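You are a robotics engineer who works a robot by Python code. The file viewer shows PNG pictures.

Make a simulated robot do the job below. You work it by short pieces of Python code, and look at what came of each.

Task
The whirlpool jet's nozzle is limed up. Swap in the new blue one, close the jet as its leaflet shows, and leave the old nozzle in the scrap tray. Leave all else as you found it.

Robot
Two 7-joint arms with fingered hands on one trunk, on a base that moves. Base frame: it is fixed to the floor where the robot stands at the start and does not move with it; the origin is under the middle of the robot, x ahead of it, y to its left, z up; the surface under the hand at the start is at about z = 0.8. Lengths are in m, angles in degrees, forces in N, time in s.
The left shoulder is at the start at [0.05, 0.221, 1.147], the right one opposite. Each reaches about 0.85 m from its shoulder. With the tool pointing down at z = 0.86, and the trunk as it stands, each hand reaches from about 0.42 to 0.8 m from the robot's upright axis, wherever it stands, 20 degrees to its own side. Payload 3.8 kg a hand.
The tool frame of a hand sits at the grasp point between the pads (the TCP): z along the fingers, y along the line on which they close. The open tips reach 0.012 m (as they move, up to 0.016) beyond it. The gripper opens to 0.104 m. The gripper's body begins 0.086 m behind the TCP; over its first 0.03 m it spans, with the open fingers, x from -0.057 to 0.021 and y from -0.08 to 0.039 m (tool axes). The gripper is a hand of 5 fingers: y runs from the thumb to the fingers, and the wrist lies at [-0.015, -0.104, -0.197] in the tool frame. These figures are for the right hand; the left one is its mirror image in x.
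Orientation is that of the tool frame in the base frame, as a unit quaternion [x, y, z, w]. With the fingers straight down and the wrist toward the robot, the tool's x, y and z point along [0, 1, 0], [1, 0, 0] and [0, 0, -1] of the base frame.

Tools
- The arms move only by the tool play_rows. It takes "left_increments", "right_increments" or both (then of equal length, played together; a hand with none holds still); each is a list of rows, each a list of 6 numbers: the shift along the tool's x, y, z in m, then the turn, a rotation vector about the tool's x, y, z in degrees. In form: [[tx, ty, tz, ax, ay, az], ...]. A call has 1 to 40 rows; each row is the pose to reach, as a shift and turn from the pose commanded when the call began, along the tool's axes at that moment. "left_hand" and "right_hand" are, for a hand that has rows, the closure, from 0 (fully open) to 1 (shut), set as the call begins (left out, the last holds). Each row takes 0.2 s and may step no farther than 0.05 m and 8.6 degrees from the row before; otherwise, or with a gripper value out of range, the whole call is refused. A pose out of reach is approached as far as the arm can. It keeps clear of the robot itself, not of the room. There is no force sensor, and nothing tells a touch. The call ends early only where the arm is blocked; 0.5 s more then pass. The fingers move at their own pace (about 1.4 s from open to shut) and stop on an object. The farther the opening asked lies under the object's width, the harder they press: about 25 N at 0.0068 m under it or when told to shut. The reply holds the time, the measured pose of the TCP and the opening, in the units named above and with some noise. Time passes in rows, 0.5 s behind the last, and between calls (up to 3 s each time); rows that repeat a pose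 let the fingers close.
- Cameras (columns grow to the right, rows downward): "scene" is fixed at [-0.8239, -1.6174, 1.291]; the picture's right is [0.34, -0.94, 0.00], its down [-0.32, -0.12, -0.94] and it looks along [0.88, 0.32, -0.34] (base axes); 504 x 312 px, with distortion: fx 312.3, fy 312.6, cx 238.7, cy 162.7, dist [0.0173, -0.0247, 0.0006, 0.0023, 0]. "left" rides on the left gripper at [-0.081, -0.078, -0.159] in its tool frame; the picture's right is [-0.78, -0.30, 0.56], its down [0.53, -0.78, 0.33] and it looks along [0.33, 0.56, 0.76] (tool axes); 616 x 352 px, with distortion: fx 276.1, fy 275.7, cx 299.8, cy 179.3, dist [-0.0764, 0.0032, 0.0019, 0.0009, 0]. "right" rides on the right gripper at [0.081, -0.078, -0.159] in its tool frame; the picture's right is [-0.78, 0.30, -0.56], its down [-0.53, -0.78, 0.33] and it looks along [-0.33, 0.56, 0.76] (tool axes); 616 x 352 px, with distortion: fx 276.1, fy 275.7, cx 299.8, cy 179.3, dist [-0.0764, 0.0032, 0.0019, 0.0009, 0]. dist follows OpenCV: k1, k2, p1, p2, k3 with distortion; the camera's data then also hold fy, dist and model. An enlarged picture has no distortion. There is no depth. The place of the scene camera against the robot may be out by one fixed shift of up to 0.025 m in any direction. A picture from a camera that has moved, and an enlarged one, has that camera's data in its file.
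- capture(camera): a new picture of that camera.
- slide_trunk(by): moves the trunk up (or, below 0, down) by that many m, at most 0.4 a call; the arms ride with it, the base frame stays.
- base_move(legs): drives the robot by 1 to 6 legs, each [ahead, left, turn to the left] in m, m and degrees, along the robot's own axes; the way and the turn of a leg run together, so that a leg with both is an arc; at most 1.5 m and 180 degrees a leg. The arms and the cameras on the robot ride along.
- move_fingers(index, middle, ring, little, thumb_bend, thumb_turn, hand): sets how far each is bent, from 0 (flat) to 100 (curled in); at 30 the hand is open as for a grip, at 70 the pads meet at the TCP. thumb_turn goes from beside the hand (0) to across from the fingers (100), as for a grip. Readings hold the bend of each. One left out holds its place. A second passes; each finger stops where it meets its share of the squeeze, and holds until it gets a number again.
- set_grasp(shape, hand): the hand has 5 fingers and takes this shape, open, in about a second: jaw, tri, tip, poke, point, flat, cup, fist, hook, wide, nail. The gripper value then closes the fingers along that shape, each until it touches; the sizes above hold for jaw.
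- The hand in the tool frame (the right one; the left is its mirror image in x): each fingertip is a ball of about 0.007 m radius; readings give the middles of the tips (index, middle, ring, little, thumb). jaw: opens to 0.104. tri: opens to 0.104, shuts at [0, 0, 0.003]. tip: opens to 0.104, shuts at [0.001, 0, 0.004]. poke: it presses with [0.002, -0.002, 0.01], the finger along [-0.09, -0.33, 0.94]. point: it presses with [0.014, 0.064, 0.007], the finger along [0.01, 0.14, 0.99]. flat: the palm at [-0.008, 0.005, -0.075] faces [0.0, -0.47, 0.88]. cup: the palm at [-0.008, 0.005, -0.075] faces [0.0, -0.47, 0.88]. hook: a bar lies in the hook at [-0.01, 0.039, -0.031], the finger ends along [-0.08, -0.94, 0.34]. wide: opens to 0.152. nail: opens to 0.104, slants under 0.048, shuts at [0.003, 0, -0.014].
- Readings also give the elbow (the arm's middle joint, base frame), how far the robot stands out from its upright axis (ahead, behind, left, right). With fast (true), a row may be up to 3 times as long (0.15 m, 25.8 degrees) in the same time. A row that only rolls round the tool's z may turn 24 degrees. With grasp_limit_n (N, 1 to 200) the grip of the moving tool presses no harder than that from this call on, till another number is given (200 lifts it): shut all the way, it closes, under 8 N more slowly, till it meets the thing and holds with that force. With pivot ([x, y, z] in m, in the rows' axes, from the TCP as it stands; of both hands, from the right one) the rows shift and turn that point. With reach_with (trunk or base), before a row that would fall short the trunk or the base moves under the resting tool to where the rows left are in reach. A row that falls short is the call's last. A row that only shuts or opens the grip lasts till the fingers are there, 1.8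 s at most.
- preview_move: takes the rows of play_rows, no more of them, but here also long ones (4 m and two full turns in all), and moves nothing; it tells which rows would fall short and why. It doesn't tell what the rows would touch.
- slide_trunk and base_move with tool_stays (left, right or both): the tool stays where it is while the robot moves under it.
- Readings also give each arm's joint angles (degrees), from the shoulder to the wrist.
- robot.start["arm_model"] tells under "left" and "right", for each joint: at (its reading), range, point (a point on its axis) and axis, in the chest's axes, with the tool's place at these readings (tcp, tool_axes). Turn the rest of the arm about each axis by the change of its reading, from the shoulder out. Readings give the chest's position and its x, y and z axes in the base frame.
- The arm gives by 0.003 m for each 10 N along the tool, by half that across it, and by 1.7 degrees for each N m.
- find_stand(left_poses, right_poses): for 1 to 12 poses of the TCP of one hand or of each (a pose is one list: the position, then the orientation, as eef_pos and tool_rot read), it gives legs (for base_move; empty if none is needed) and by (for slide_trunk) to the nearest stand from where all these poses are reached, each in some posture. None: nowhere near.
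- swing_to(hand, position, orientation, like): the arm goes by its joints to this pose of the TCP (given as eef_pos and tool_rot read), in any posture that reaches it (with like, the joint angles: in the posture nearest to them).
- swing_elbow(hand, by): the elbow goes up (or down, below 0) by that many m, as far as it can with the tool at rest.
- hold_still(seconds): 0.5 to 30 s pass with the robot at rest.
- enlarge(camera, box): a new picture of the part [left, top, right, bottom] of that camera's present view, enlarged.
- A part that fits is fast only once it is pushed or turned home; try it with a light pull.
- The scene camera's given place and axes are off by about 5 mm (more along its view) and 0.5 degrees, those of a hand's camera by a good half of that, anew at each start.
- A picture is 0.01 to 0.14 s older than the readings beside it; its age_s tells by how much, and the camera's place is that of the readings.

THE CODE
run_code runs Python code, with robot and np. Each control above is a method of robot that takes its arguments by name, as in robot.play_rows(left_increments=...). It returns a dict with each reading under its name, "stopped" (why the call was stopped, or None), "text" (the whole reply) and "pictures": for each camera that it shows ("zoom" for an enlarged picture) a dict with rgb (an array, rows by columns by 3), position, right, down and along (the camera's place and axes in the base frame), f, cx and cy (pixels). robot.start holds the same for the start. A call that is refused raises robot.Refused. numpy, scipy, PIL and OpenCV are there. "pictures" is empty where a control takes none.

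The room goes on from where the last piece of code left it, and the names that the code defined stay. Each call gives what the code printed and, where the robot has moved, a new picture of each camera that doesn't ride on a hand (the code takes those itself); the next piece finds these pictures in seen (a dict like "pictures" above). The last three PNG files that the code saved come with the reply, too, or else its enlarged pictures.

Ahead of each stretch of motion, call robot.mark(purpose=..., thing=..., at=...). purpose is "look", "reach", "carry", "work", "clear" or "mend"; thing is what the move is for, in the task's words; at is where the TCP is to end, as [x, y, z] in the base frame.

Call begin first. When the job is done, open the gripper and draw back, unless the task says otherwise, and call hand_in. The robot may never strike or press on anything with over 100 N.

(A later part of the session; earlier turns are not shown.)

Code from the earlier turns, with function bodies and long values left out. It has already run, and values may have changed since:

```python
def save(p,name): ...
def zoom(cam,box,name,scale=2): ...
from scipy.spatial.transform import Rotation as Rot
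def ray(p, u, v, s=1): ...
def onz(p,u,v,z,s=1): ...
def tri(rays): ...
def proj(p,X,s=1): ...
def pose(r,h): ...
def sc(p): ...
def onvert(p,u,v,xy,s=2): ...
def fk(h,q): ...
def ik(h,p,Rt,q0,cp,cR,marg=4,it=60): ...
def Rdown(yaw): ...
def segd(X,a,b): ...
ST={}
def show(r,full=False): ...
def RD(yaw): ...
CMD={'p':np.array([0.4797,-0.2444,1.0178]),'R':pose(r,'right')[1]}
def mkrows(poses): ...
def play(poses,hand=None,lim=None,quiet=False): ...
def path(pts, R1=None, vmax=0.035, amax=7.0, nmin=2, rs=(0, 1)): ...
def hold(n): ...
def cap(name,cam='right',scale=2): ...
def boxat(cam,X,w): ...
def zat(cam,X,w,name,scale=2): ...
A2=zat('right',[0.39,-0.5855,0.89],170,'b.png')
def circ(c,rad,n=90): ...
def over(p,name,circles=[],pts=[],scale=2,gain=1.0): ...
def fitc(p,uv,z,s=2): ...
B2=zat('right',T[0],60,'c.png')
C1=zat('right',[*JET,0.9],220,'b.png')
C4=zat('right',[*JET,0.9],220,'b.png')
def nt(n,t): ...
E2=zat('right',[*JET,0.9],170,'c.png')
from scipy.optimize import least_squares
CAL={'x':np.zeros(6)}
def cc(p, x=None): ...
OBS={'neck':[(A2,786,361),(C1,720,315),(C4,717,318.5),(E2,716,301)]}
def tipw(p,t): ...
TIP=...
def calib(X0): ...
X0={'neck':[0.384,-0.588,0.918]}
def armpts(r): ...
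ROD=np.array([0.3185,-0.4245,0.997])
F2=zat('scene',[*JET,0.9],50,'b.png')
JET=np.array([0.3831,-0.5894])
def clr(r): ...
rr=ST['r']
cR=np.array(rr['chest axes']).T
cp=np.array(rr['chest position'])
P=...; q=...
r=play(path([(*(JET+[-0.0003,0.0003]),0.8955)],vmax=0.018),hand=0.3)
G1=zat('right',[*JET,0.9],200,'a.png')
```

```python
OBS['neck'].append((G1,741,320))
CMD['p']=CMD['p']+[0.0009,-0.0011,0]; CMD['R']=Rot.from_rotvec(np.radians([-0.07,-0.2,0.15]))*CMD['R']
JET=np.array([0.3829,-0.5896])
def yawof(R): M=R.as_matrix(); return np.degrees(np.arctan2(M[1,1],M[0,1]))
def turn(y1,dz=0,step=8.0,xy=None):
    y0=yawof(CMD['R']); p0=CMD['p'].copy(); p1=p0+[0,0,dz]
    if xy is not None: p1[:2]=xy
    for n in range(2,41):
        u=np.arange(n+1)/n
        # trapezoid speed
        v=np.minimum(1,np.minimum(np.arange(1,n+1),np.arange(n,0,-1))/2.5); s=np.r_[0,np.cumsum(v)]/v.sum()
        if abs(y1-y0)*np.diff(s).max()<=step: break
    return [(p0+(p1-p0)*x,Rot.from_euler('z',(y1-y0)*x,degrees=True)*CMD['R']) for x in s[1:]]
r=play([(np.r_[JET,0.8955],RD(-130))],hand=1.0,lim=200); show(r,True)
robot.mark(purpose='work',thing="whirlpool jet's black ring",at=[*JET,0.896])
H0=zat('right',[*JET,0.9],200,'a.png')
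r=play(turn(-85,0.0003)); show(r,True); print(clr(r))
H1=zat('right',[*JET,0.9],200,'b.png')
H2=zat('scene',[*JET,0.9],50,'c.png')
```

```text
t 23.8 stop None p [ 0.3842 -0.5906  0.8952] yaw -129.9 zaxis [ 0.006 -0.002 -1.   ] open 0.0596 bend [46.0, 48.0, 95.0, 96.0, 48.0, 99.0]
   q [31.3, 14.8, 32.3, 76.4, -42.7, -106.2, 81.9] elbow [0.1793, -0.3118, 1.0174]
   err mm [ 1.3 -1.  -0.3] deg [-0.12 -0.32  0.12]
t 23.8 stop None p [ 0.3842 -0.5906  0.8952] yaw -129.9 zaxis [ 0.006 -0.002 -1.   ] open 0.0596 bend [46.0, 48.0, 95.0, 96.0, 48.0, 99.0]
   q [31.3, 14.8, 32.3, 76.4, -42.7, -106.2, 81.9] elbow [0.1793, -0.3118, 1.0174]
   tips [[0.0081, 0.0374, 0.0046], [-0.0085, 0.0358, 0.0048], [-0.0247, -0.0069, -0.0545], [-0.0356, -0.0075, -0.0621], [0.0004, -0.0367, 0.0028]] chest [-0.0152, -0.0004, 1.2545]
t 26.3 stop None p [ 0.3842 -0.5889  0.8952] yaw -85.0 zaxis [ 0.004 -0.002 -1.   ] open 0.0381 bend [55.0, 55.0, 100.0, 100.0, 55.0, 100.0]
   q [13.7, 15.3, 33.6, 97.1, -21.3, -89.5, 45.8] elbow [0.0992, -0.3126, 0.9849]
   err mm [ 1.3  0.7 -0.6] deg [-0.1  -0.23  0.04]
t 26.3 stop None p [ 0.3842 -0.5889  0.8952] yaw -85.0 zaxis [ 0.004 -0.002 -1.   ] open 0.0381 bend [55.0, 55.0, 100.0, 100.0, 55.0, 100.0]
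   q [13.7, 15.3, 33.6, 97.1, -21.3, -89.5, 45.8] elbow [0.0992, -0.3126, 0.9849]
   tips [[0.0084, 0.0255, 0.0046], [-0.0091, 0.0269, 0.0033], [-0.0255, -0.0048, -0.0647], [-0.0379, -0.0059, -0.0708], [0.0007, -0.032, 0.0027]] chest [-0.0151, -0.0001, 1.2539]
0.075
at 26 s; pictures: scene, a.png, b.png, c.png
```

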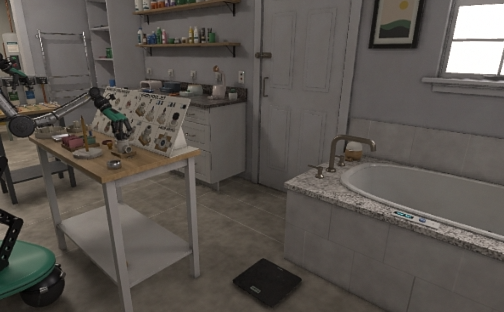

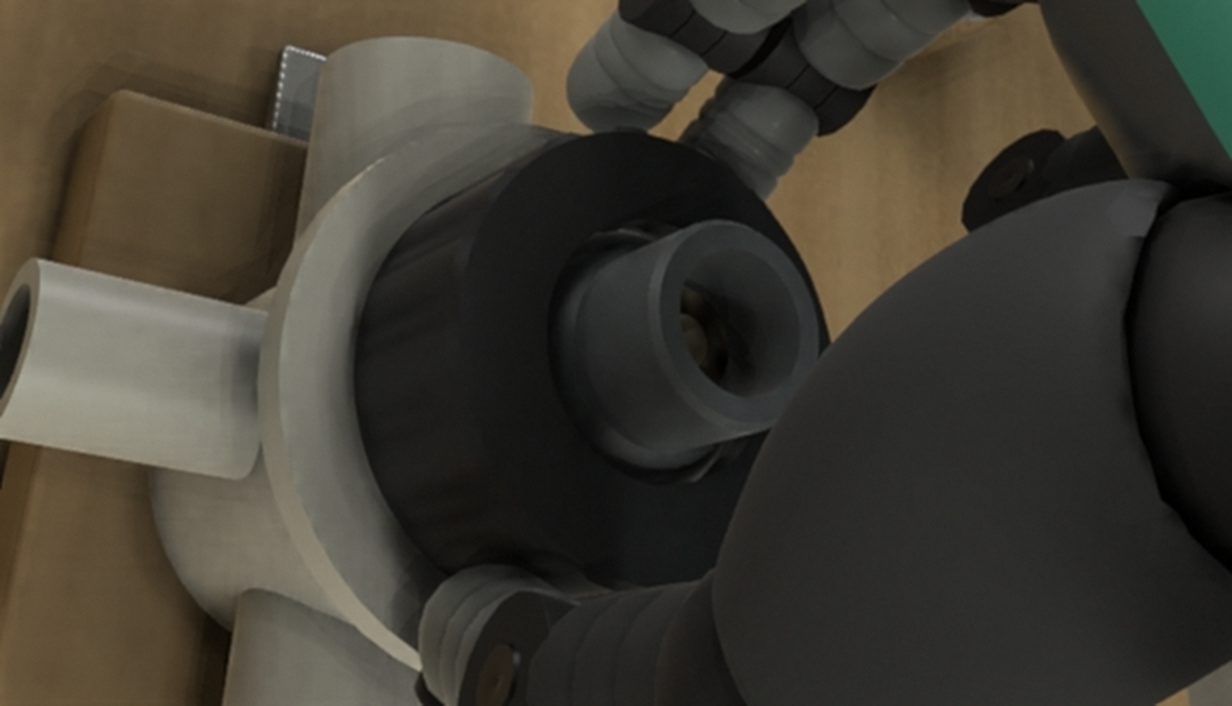

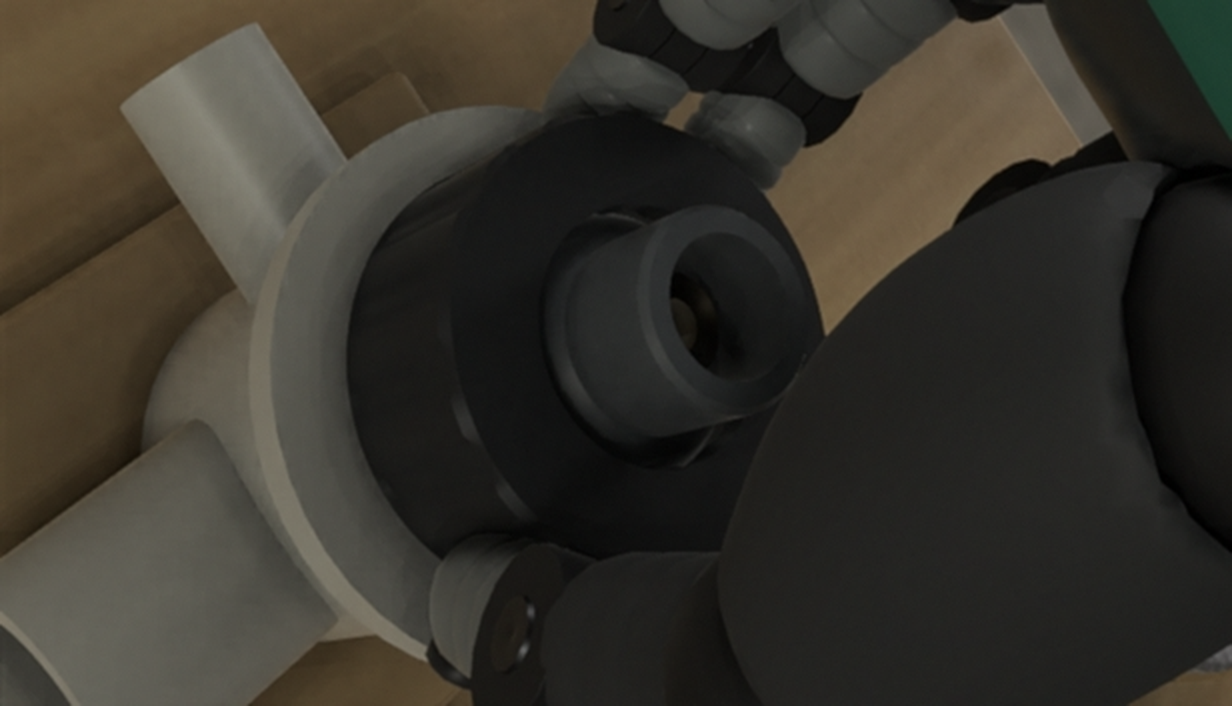

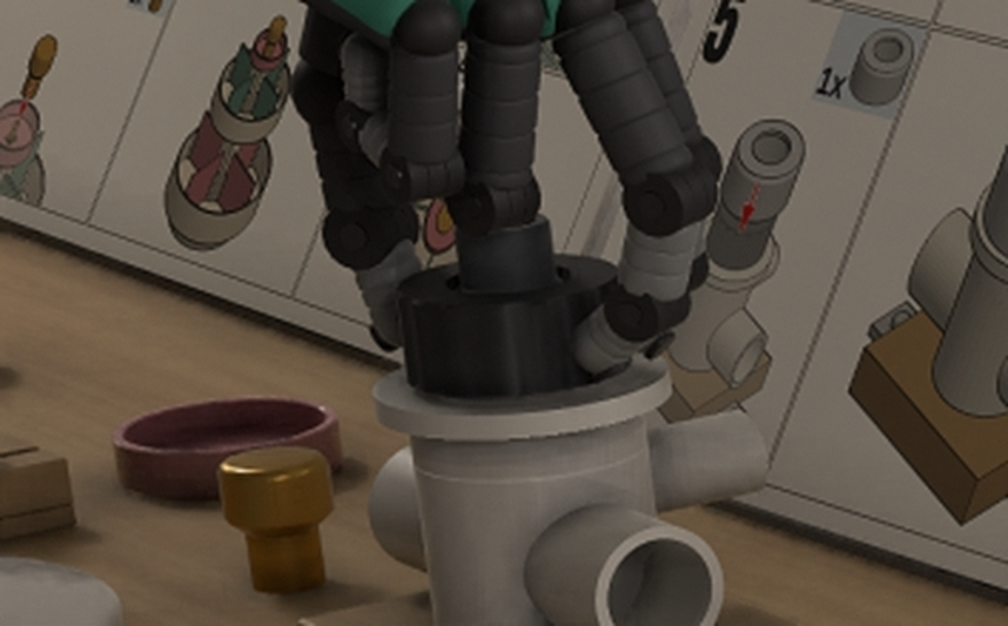

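```python
OBS['neck'].append((H1,730,306))
r=play(turn(45,0.0012,xy=JET+[-0.0006,0])); show(r,True); print(clr(r))
H3=zat('right',[*JET,0.9],200,'b.png')
H4=zat('scene',[*JET,0.9],50,'c.png')
over(H1,'a.png',gain=2.5); over(H3,'b.png',gain=2.5)
```

```text
t 30.3 stop None p [ 0.3832 -0.5878  0.8978] yaw 45.0 zaxis [ 0.013 -0.001 -1.   ] open 0.0385 bend [54.0, 53.0, 100.0, 100.0, 55.0, 100.0]
   q [12.0, 47.7, 30.0, 62.2, 71.2, -93.2, -81.9] elbow [0.0795, -0.446, 1.0738]
   err mm [0.9 1.8 0.8] deg [-0.05 -0.72 -0.03]
t 30.3 stop None p [ 0.3832 -0.5878  0.8978] yaw 45.0 zaxis [ 0.013 -0.001 -1.   ] open 0.0385 bend [54.0, 53.0, 100.0, 100.0, 55.0, 100.0]
   q [12.0, 47.7, 30.0, 62.2, 71.2, -93.2, -81.9] elbow [0.0795, -0.446, 1.0738]
   tips [[0.0105, 0.027, 0.0042], [-0.0066, 0.0285, 0.004], [-0.0248, -0.0055, -0.066], [-0.0379, -0.0059, -0.0708], [-0.0007, -0.0309, 0.0033]] chest [-0.0156, 0.0011, 1.254]
0.2
at 30 s; pictures: scene, c.png, a.png, b.png
```

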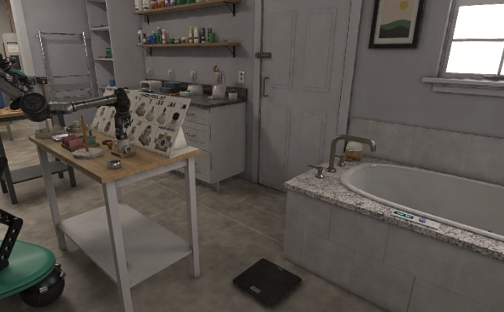

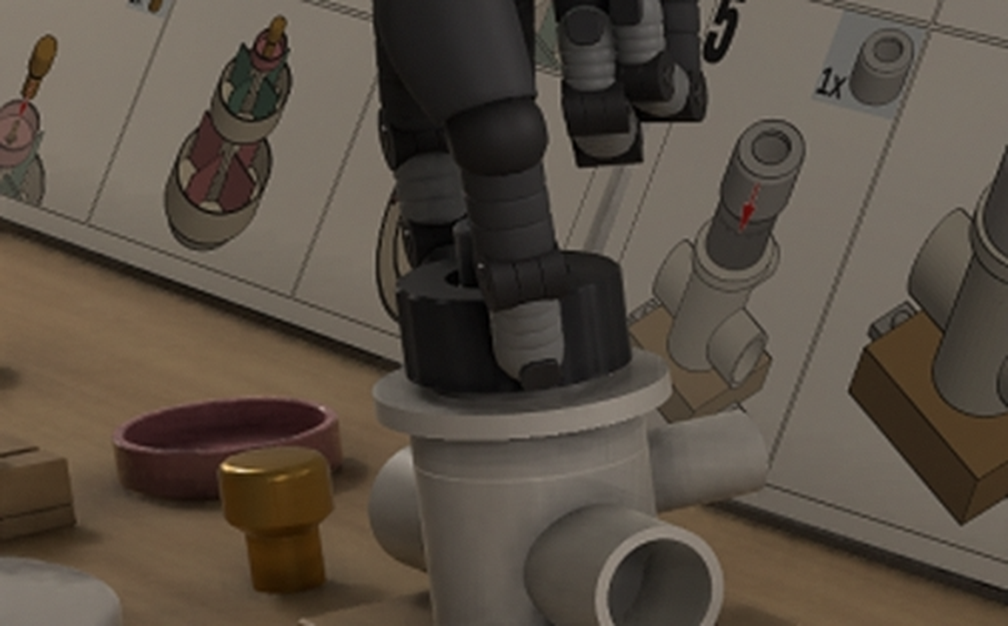

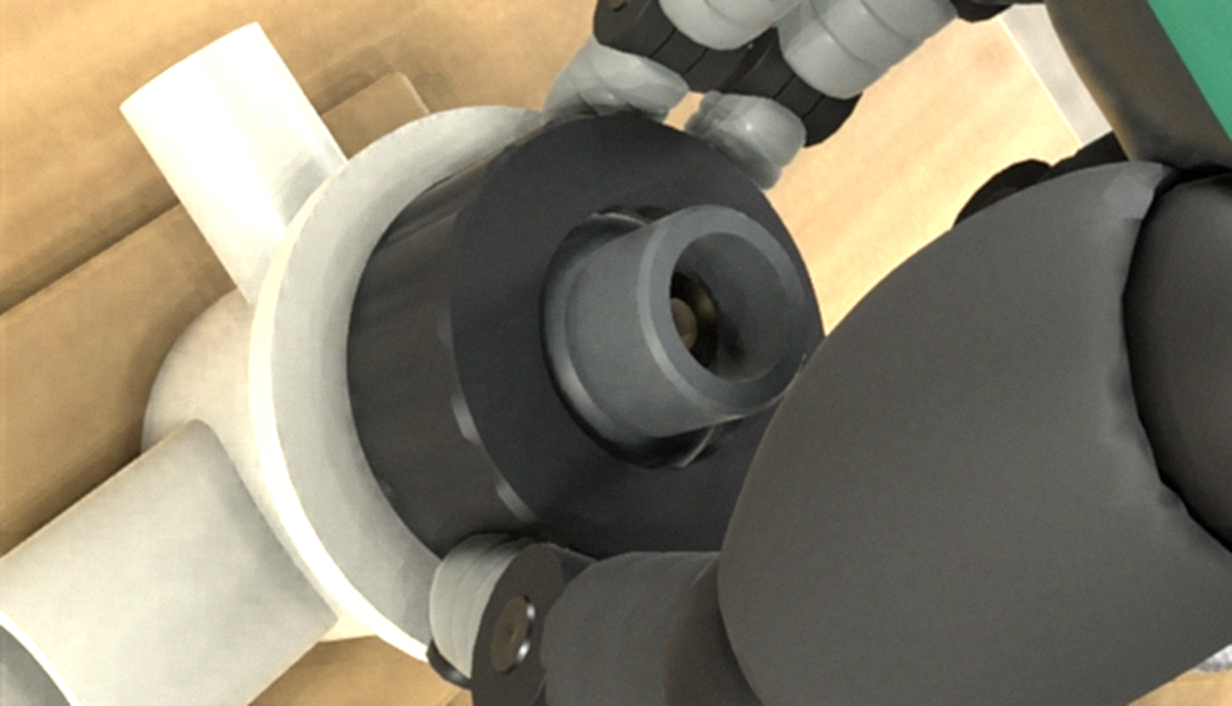

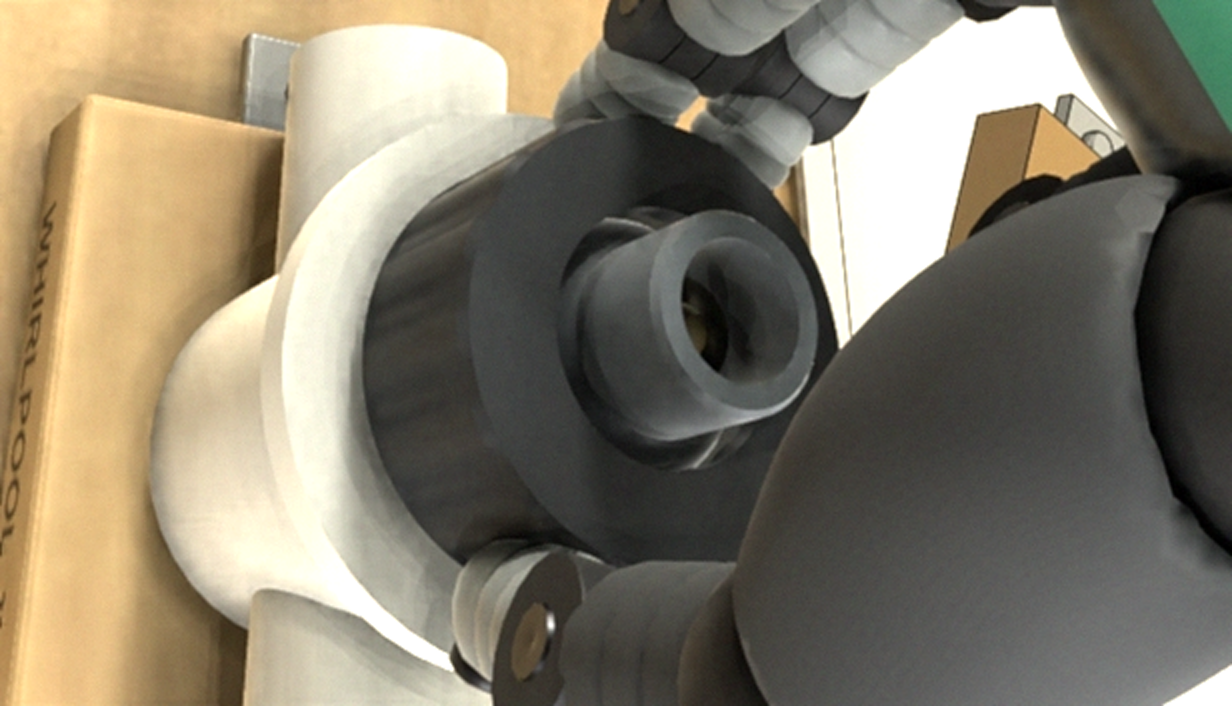

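```python
OBS['neck'].append((H3,741,310)); s=calib(X0)
def ringrise(P,ref=F2):
    # shift of the ring's upper right rim against the first picture, in mm
    def edge(p):
        g=p['rgb'].astype(float).mean(2)[118:145,296:306].mean(1); d=-np.diff(g); i=d.argmax(); w=d[max(0,i-2):i+3].clip(0); return (w*np.arange(max(0,i-2),i+3)).sum()/w.sum()
    return (edge(ref)-edge(P))*1.53/3148/0.96*1000
print(ringrise(H4))
def stroke(y0,y1,dz,op=0.33,z0=None):
    play(hold(1),hand=op,quiet=True)
    r=play(turn(y0,step=20),quiet=True); print('back',clr(r),r['right_joint angles'],pose(r,'right')[0])
    r=play(hold(1),hand=1.0,quiet=True); print('grip',r['right_opening'])
    r=play(turn(y1,dz,step=8.3)); return r
r=stroke(-120,60,0.0015)
H5=zat('scene',[*JET,0.9],50,'c.png'); print(ringrise(H5))
H6=zat('right',[*JET,0.9],200,'b.png')
```

```text
cam mm [-1.36  0.06  5.29] deg [-0.34  0.1  -0.28] sd [1.22 1.17 1.23] cost 30.3
neck [ 0.3833 -0.589   0.9183] [0.17 0.16 1.11]
1.4984955125412092
back 0.063 [26.6, 15.2, 31.3, 82.5, -38.4, -103.8, 74.2] [ 0.3815 -0.5901  0.8975]
grip 0.0394
t 41.8 stop None p [ 0.3848 -0.588   0.9008] yaw 59.9 zaxis [ 0.007  0.002 -1.   ] open 0.0376 bend [54.0, 55.0, 100.0, 100.0, 55.0, 100.0]
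   q [21.6, 52.1, 19.4, 51.2, 73.9, -99.4, -96.5] elbow [0.1063, -0.4549, 1.0999]
   err mm [2.5 1.6 2.3] deg [ 0.13 -0.39 -0.13]
4.048538955367405
at 42 s; pictures: scene, c.png, b.png
```

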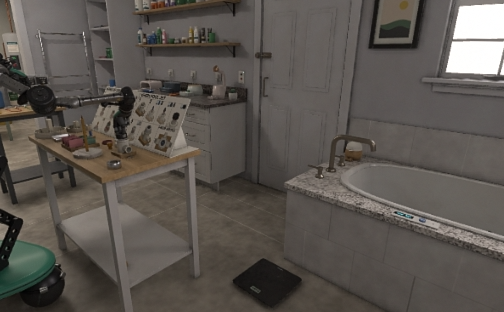

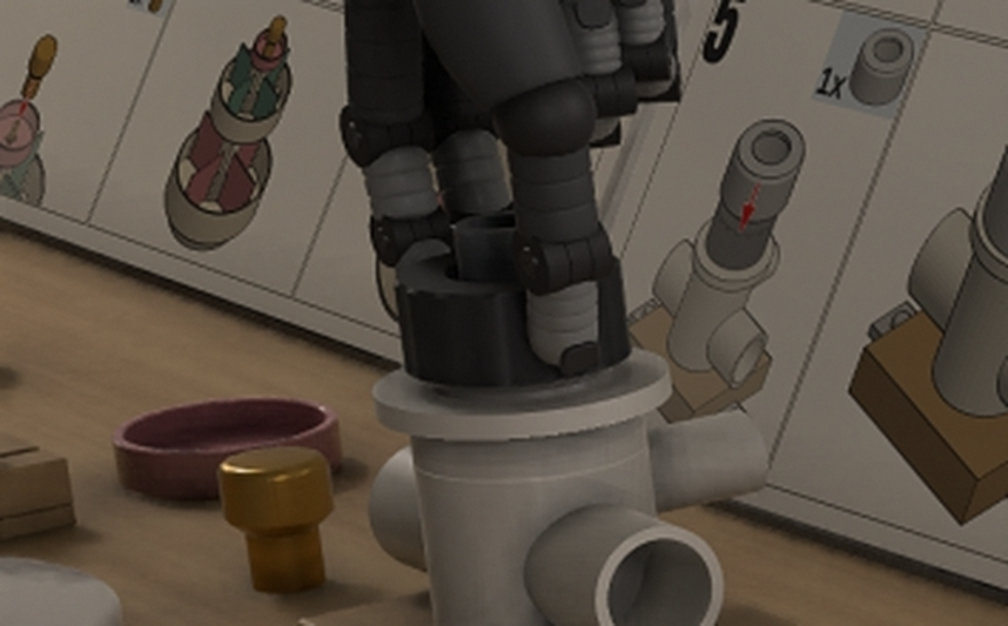

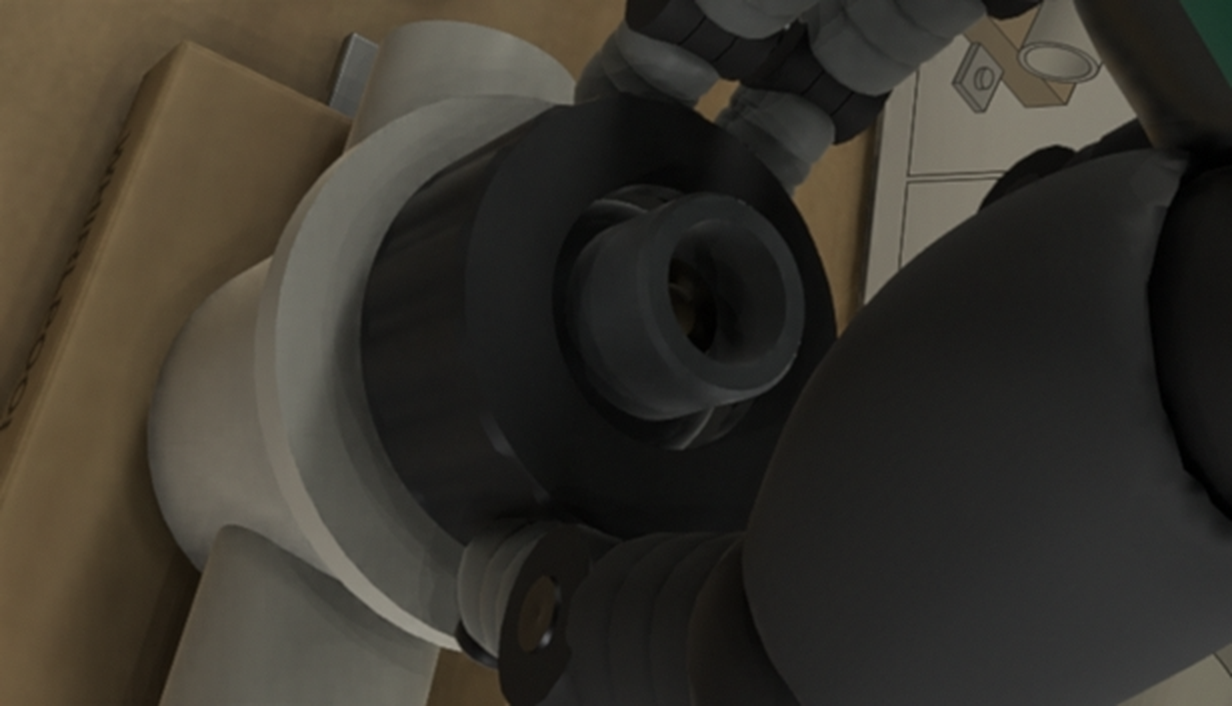

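```python
OBS['neck'].append((H6,727,292))
def ringrise(P,ref=F2):
    def edge(p):
        g=p['rgb'].astype(float).mean(2)[170:203,222:232].mean(1); d=np.diff(g); i=d.argmax(); w=d[max(0,i-2):i+3].clip(0); return (w*np.arange(max(0,i-2),max(0,i-2)+len(w))).sum()/w.sum()
    return round((edge(ref)-edge(P))*1.53/3148/0.96*1000,2)
print(ringrise(H4),ringrise(H5))
r=stroke(-120,60,0.0015)
H7=zat('scene',[*JET,0.9],50,'c.png'); print(ringrise(H7))
```

```text
0.1 3.05
back 0.065 [25.3, 17.0, 29.3, 82.9, -35.6, -104.9, 75.9] [ 0.3822 -0.5892  0.8991]
grip 0.0445
t 53.2 stop None p [ 0.385  -0.5885  0.9007] yaw 60.0 zaxis [ 0.01  -0.001 -1.   ] open 0.0382 bend [54.0, 55.0, 100.0, 100.0, 55.0, 100.0]
   q [21.1, 52.9, 18.0, 51.2, 75.7, -98.5, -96.4] elbow [0.1055, -0.461, 1.103]
   err mm [2.7 1.1 0.7] deg [-0.04 -0.58 -0.02]
-1.14
at 53 s; pictures: scene, c.png
```

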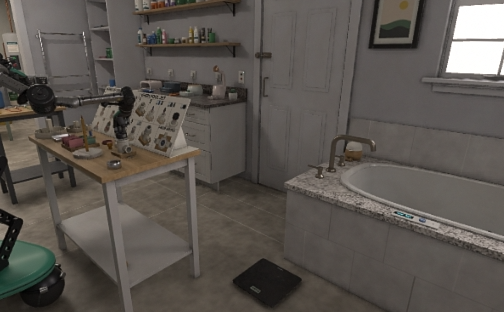

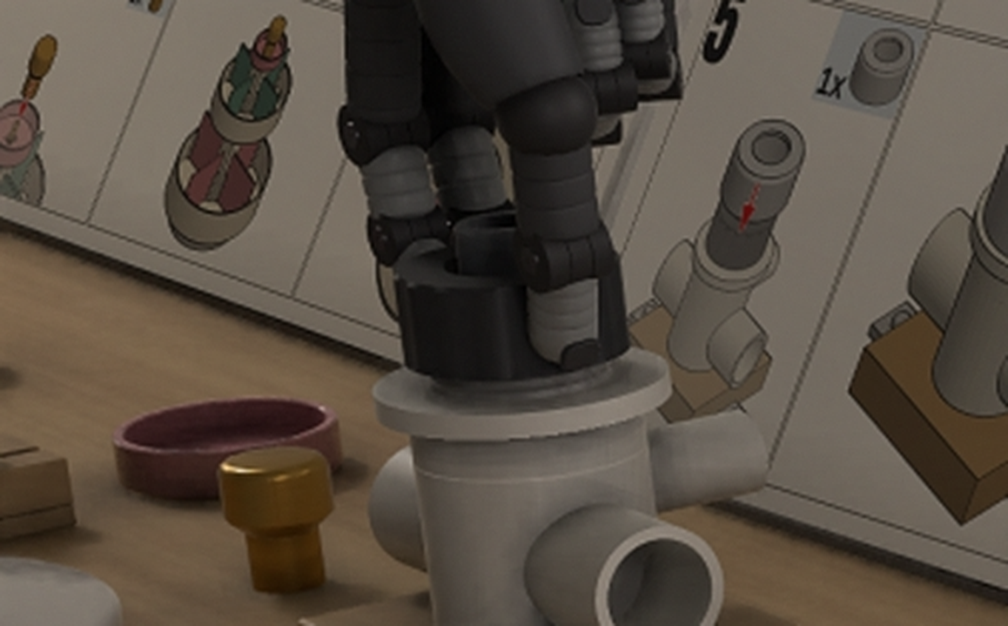

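```python
def ringrise(P,ref=F2):
    def edge(p):
        g=p['rgb'].astype(float).mean(2)[160:203,207:213].mean(1); base=g[:5].mean(); i=np.argmax(g>base+14); return i-1+(base+14-g[i-1])/(g[i]-g[i-1])
    return round((edge(ref)-edge(P))*1.53/3148/0.96*1000,2)
print([ringrise(x) for x in (H2,H4,H5,H7)])
r=play(path([CMD['p']+[-0.001,0,0.003]],vmax=0.002))
H8=zat('scene',[*JET,0.9],50,'c.png'); print(ringrise(H8))
```

```text
[np.float64(0.31), np.float64(1.83), np.float64(3.34), np.float64(4.93)]
t 53.7 stop None p [ 0.3849 -0.5886  0.9009] yaw 60.1 zaxis [ 0.008 -0.    -1.   ] open 0.0382 bend [54.0, 55.0, 100.0, 100.0, 55.0, 100.0]
   q [20.9, 53.0, 18.2, 51.5, 75.8, -98.6, -96.3] elbow [0.1024, -0.4587, 1.1001]
   err mm [ 3.6  1.  -2.1] deg [-0.01 -0.47  0.09]
4.91
at 54 s; pictures: scene, c.png
```

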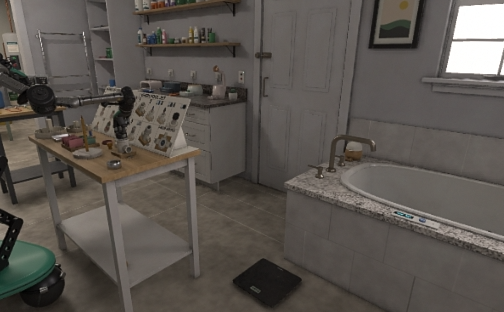

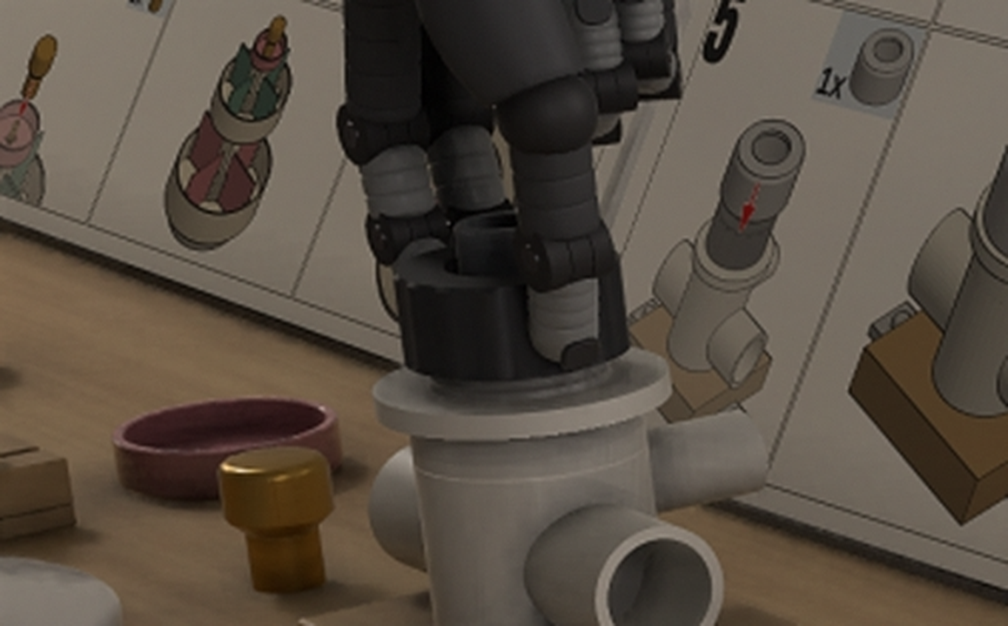

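```python
def stroke(y0,y1,dz,z0,op=0.33):
    play(hold(1),hand=op,quiet=True)
    r=play(turn(y0,dz=z0-CMD['p'][2],step=8.5 if abs(z0-CMD['p'][2])>1 else 20,xy=JET+[0.0003,0.0005]),quiet=True); print('back',clr(r),r['right_joint angles'],pose(r,'right')[0])
    r=play(hold(1),hand=1.0,quiet=True); print('grip',r['right_opening'])
    r=play(turn(y1,dz,step=8.3,xy=JET+[-0.001,-0.0005])); return r
JET=np.array([0.3832,-0.5891])
try:
    r=stroke(-120,60,0.0045,0.9005)
except robot.Refused as e: print('refused',e)
H9=zat('scene',[*JET,0.9],50,'c.png'); print(ringrise(H9))
```

```text
back 0.064 [24.8, 19.0, 27.3, 82.7, -32.9, -106.5, 77.0] [ 0.3824 -0.5883  0.9011]
grip 0.04
t 65.3 stop None p [ 0.3831 -0.5901  0.9028] yaw 59.7 zaxis [ 0.005  0.003 -1.   ] open 0.039 bend [53.0, 53.0, 100.0, 100.0, 55.0, 100.0]
   q [20.6, 54.1, 16.9, 51.6, 77.7, -98.2, -95.7] elbow [0.1006, -0.4635, 1.1036]
   err mm [ 0.9 -0.5 -2.2] deg [ 0.16 -0.28 -0.27]
6.41
at 65 s; pictures: scene, c.png
```

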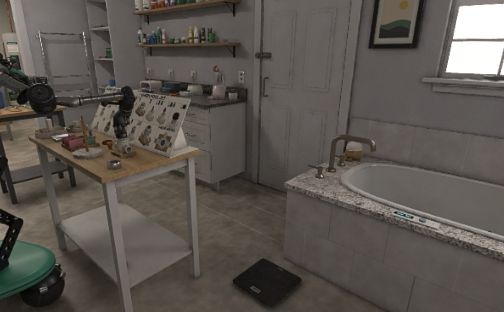

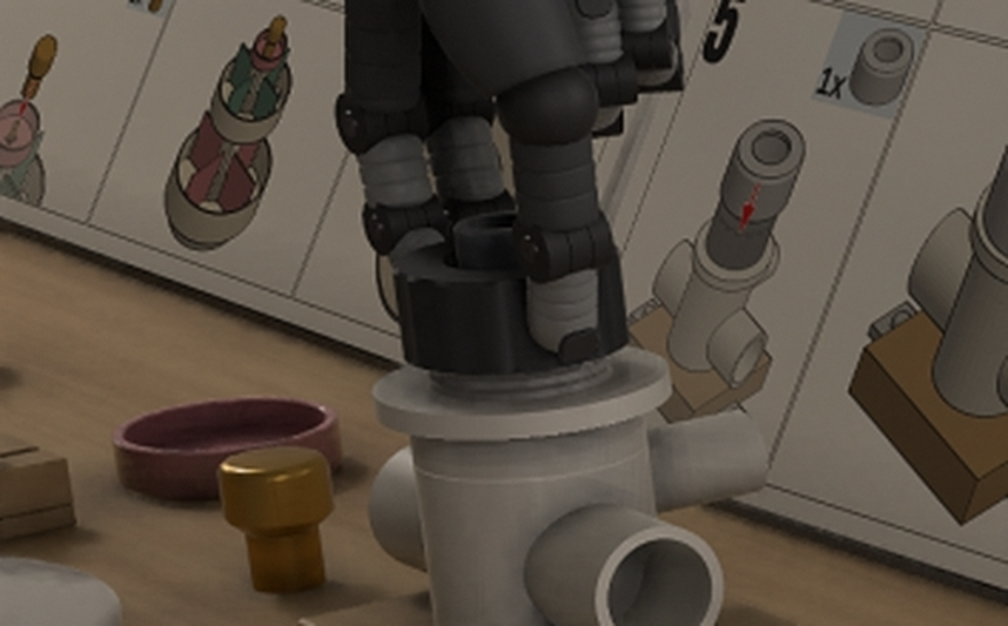

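```python
r=stroke(-120,60,0.0045,0.902)
H10=zat('scene',[*JET,0.9],50,'c.png'); print(ringrise(H10))
```

```text
back 0.066 [23.8, 20.5, 25.7, 83.1, -30.4, -107.4, 78.5] [ 0.384  -0.5889  0.9016]
grip 0.0446
t 76.4 stop None p [ 0.3832 -0.5881  0.9049] yaw 59.7 zaxis [ 0.003 -0.003 -1.   ] open 0.0389 bend [53.0, 54.0, 100.0, 100.0, 58.0, 100.0]
   q [19.5, 54.9, 16.0, 52.6, 79.3, -97.4, -94.9] elbow [0.0991, -0.4656, 1.1055]
   err mm [ 1.   1.5 -1.6] deg [-0.17 -0.19 -0.27]
7.91
at 76 s; pictures: scene, c.png
```

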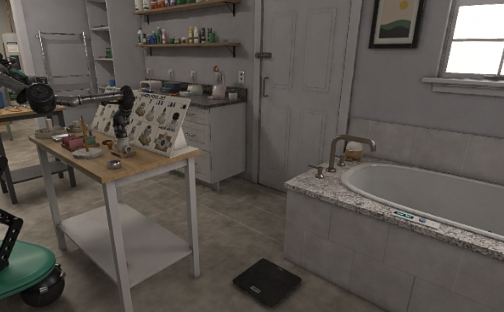

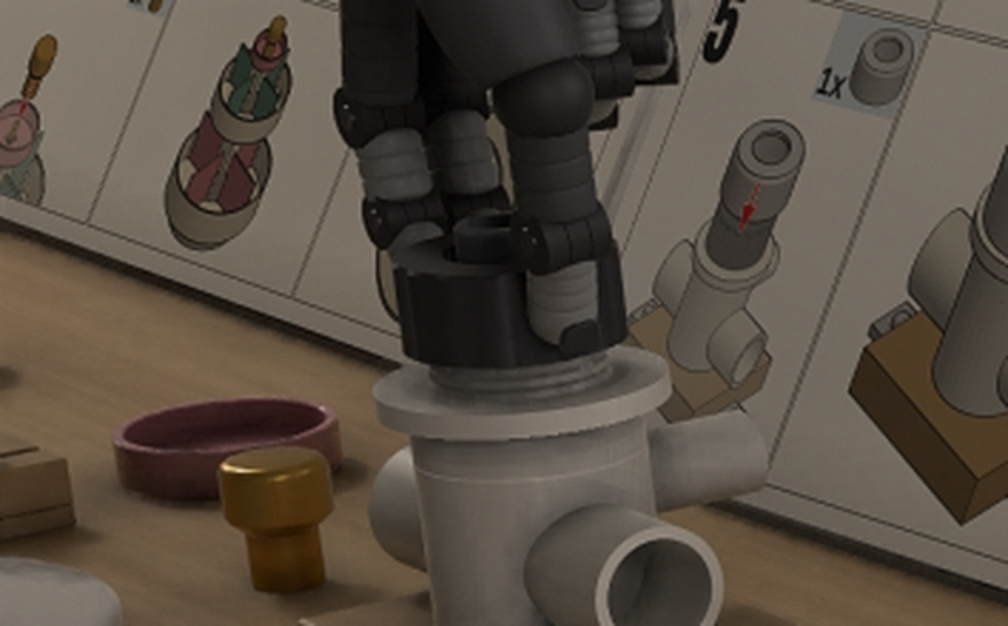

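```python
r=stroke(-120,60,0.0045,0.9035)
H11=zat('scene',[*JET,0.9],50,'c.png'); print(ringrise(H11))
```

```text
back 0.068 [23.0, 22.5, 24.0, 82.9, -27.6, -108.3, 79.9] [ 0.3826 -0.589   0.904 ]
grip 0.0393
t 88.8 stop None p [ 0.3819 -0.5901  0.9077] yaw 59.7 zaxis [-0.002 -0.001 -1.   ] open 0.0382 bend [54.0, 55.0, 100.0, 100.0, 55.0, 100.0]
   q [19.5, 56.4, 14.0, 52.4, 81.6, -96.9, -94.4] elbow [0.0974, -0.4655, 1.1116]
   err mm [-0.3 -0.5 -0.3] deg [-0.08  0.14 -0.27]
12.17
at 89 s; pictures: scene, c.png
```

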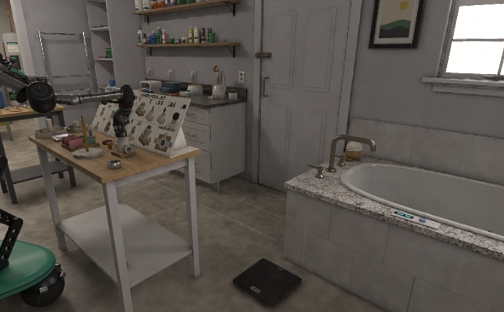

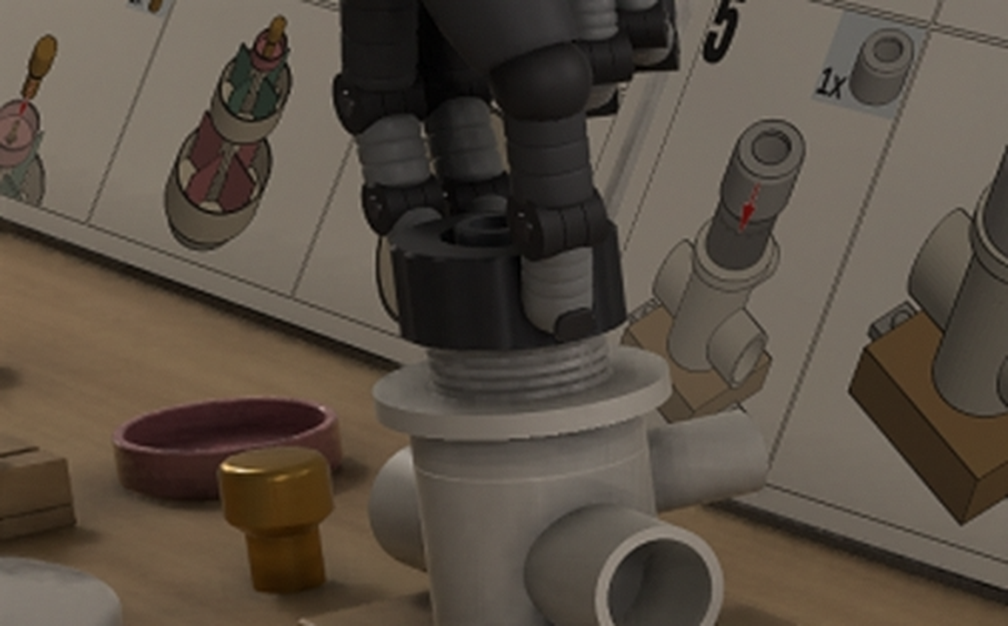

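```python
RNG=nt(0.585,-0.535)
robot.mark(purpose='carry',thing="whirlpool jet's black ring",at=[*RNG,0.816])
p0=CMD['p'].copy()
r=play(path([(*(JET+[0,0.0005]),0.925),(*JET,0.945)],vmax=0.012))
I0=zat('scene',[*JET,0.9],50,'a.png')
ps=path([(*(0.6*JET+0.4*RNG),0.948),(*RNG,0.89),(*RNG,0.8215)],RD(-30),vmax=0.025,amax=8,rs=(0,0.85))
print(len(ps),robot.preview_move(right_increments=mkrows(ps))['text'])
```

```text
t 90.1 stop None p [ 0.3839 -0.5904  0.9456] yaw 59.7 zaxis [-0.002 -0.001 -1.   ] open 0.0382 bend [54.0, 55.0, 100.0, 100.0, 55.0, 100.0]
   q [19.6, 58.3, 15.5, 56.1, 82.7, -99.9, -90.4] elbow [0.0938, -0.4744, 1.1195]
   err mm [ 0.7 -1.3  0.6] deg [-0.08  0.14 -0.27]
18 every row is in reach
right fingertips at the last pose, as now bent (base frame): [[0.352, -0.729, 0.818], [0.343, -0.745, 0.818], [0.308, -0.743, 0.887], [0.301, -0.753, 0.893], [0.297, -0.708, 0.819]]
at 90 s; pictures: scene, a.png
```

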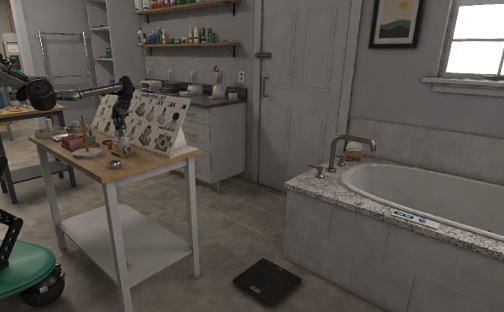

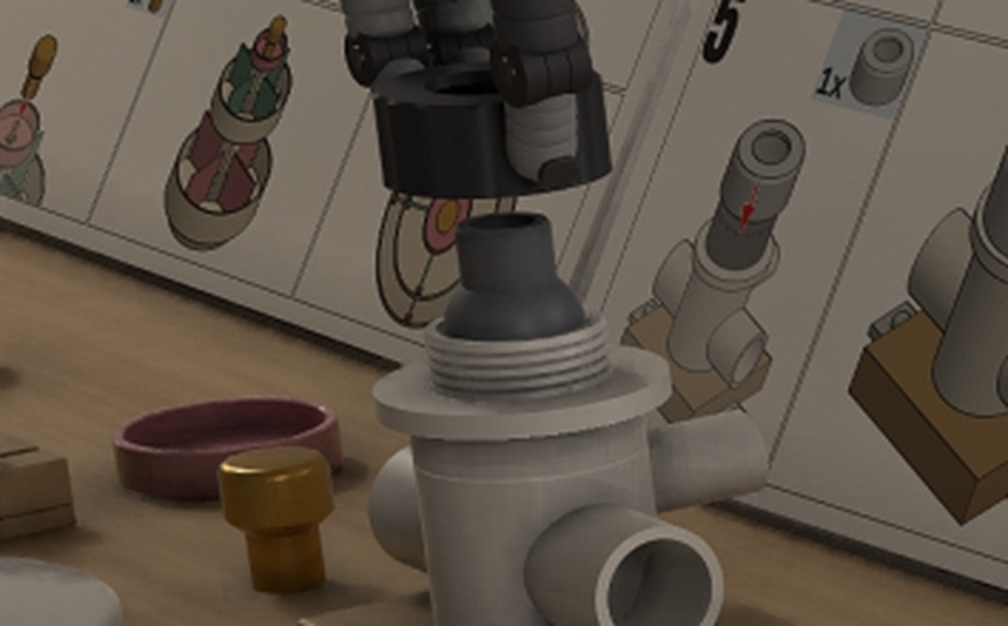

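```python
ps=path([(*(0.6*JET+0.4*RNG),0.948),(*RNG,0.89),(*RNG,0.824)],RD(-30),vmax=0.025,amax=8,rs=(0,0.85))
ps+= [(np.r_[RNG,z],RD(-30)) for z in (0.820,0.8175,0.8162)]
r=play(ps)
I1=zat('scene',[*RNG,0.82],50,'a.png')
I2=zat('right',[*RNG,0.82],220,'b.png')
```

```text
t 94.6 stop None p [ 0.3244 -0.7247  0.8161] yaw -30.1 zaxis [-0.     0.004 -1.   ] open 0.0386 bend [54.0, 54.0, 100.0, 100.0, 55.0, 100.0]
   q [-5.0, 42.3, 41.0, 63.1, 49.4, -53.3, -21.9] elbow [0.021, -0.4343, 1.0488]
   err mm [-0.2 -1.3 -0.1] deg [ 0.26  0.02 -0.1 ]
at 95 s; pictures: scene, a.png, b.png
```

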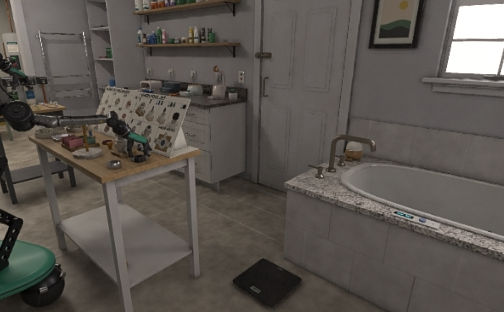

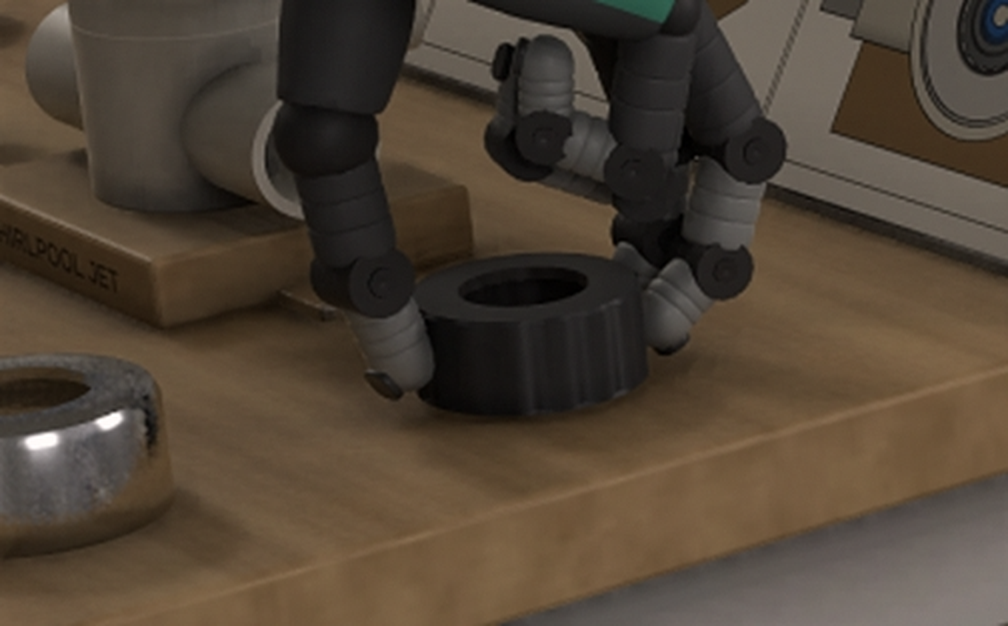

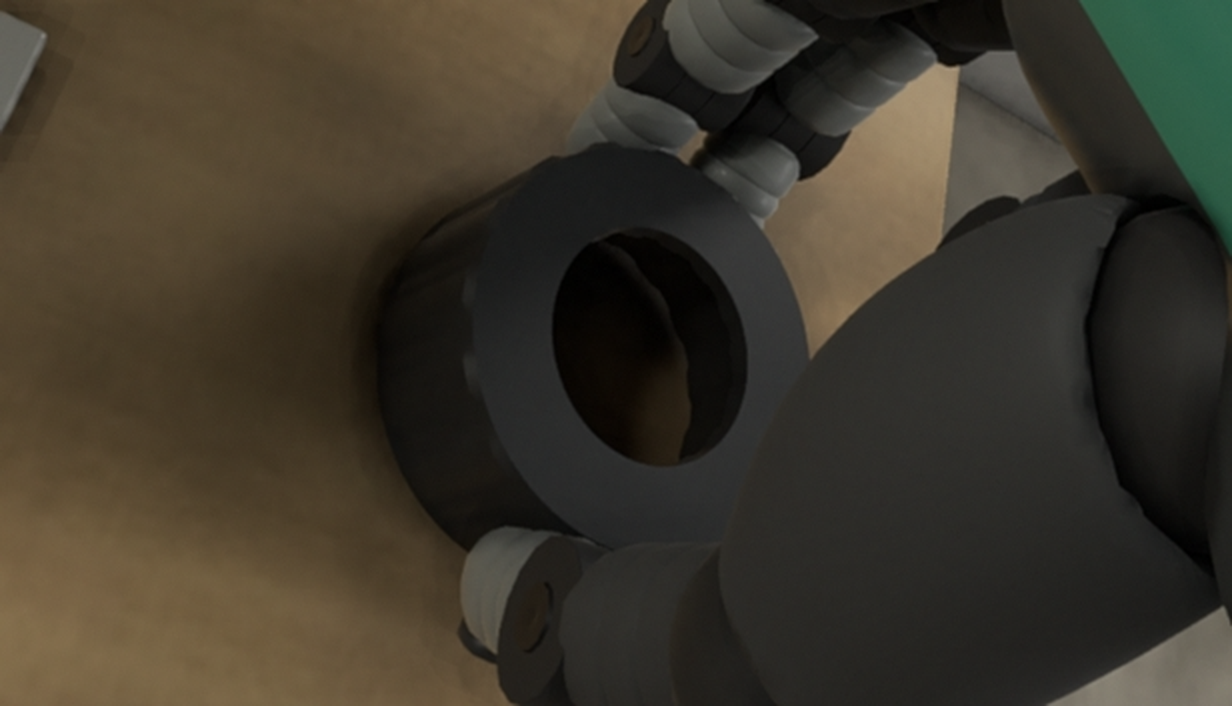

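```python
RNGP=dict(p=pose(r,'right')[0],cmd=CMD['p'].copy())
robot.mark(purpose='clear',thing="whirlpool jet's black ring",at=[*RNG,0.87])
r=play(hold(1),hand=0.33)
I3=zat('scene',[*RNG,0.82],50,'a.png'); I4=zat('right',[*RNG,0.82],220,'b.png')
robot.mark(purpose='reach',thing="whirlpool jet's eyeball",at=[*JET,0.9135])
r=play(path([(*RNG,0.86),(*(0.65*RNG+0.35*JET),0.94),(*JET,0.94)],RD(-50),vmax=0.03,rs=(0.2,1)))
I5=zat('right',[*JET,0.9],170,'c.png')
print(fitc(cc(I2),[(552,335),(635,228),(747,360),(665,466)],0.823))
```

```text
t 96.4 stop None p [ 0.3244 -0.7247  0.8164] yaw -30.1 zaxis [ 0.001  0.003 -1.   ] open 0.071 bend [43.0, 43.0, 95.0, 97.0, 43.0, 99.0]
   q [-5.1, 42.3, 41.1, 63.2, 49.4, -53.3, -21.9] elbow [0.0181, -0.4314, 1.049]
   err mm [-0.2 -1.3  0.2] deg [ 0.16 -0.04 -0.1 ]
t 99.4 stop None p [ 0.3829 -0.5878  0.9409] yaw -49.8 zaxis [ 0.006 -0.004 -1.   ] open 0.071 bend [43.0, 43.0, 95.0, 96.0, 43.0, 99.0]
   q [-7.4, 37.9, 33.3, 105.5, 20.8, -80.9, 31.4] elbow [0.007, -0.4132, 1.0277]
   err mm [-0.3  1.3  0.9] deg [-0.24 -0.33  0.24]
(array([ 0.3242, -0.7246]), np.float64(0.014337995708323921), np.float64(7.363437641041796e-05))
at 99 s; pictures: scene, a.png, b.png, c.png
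```

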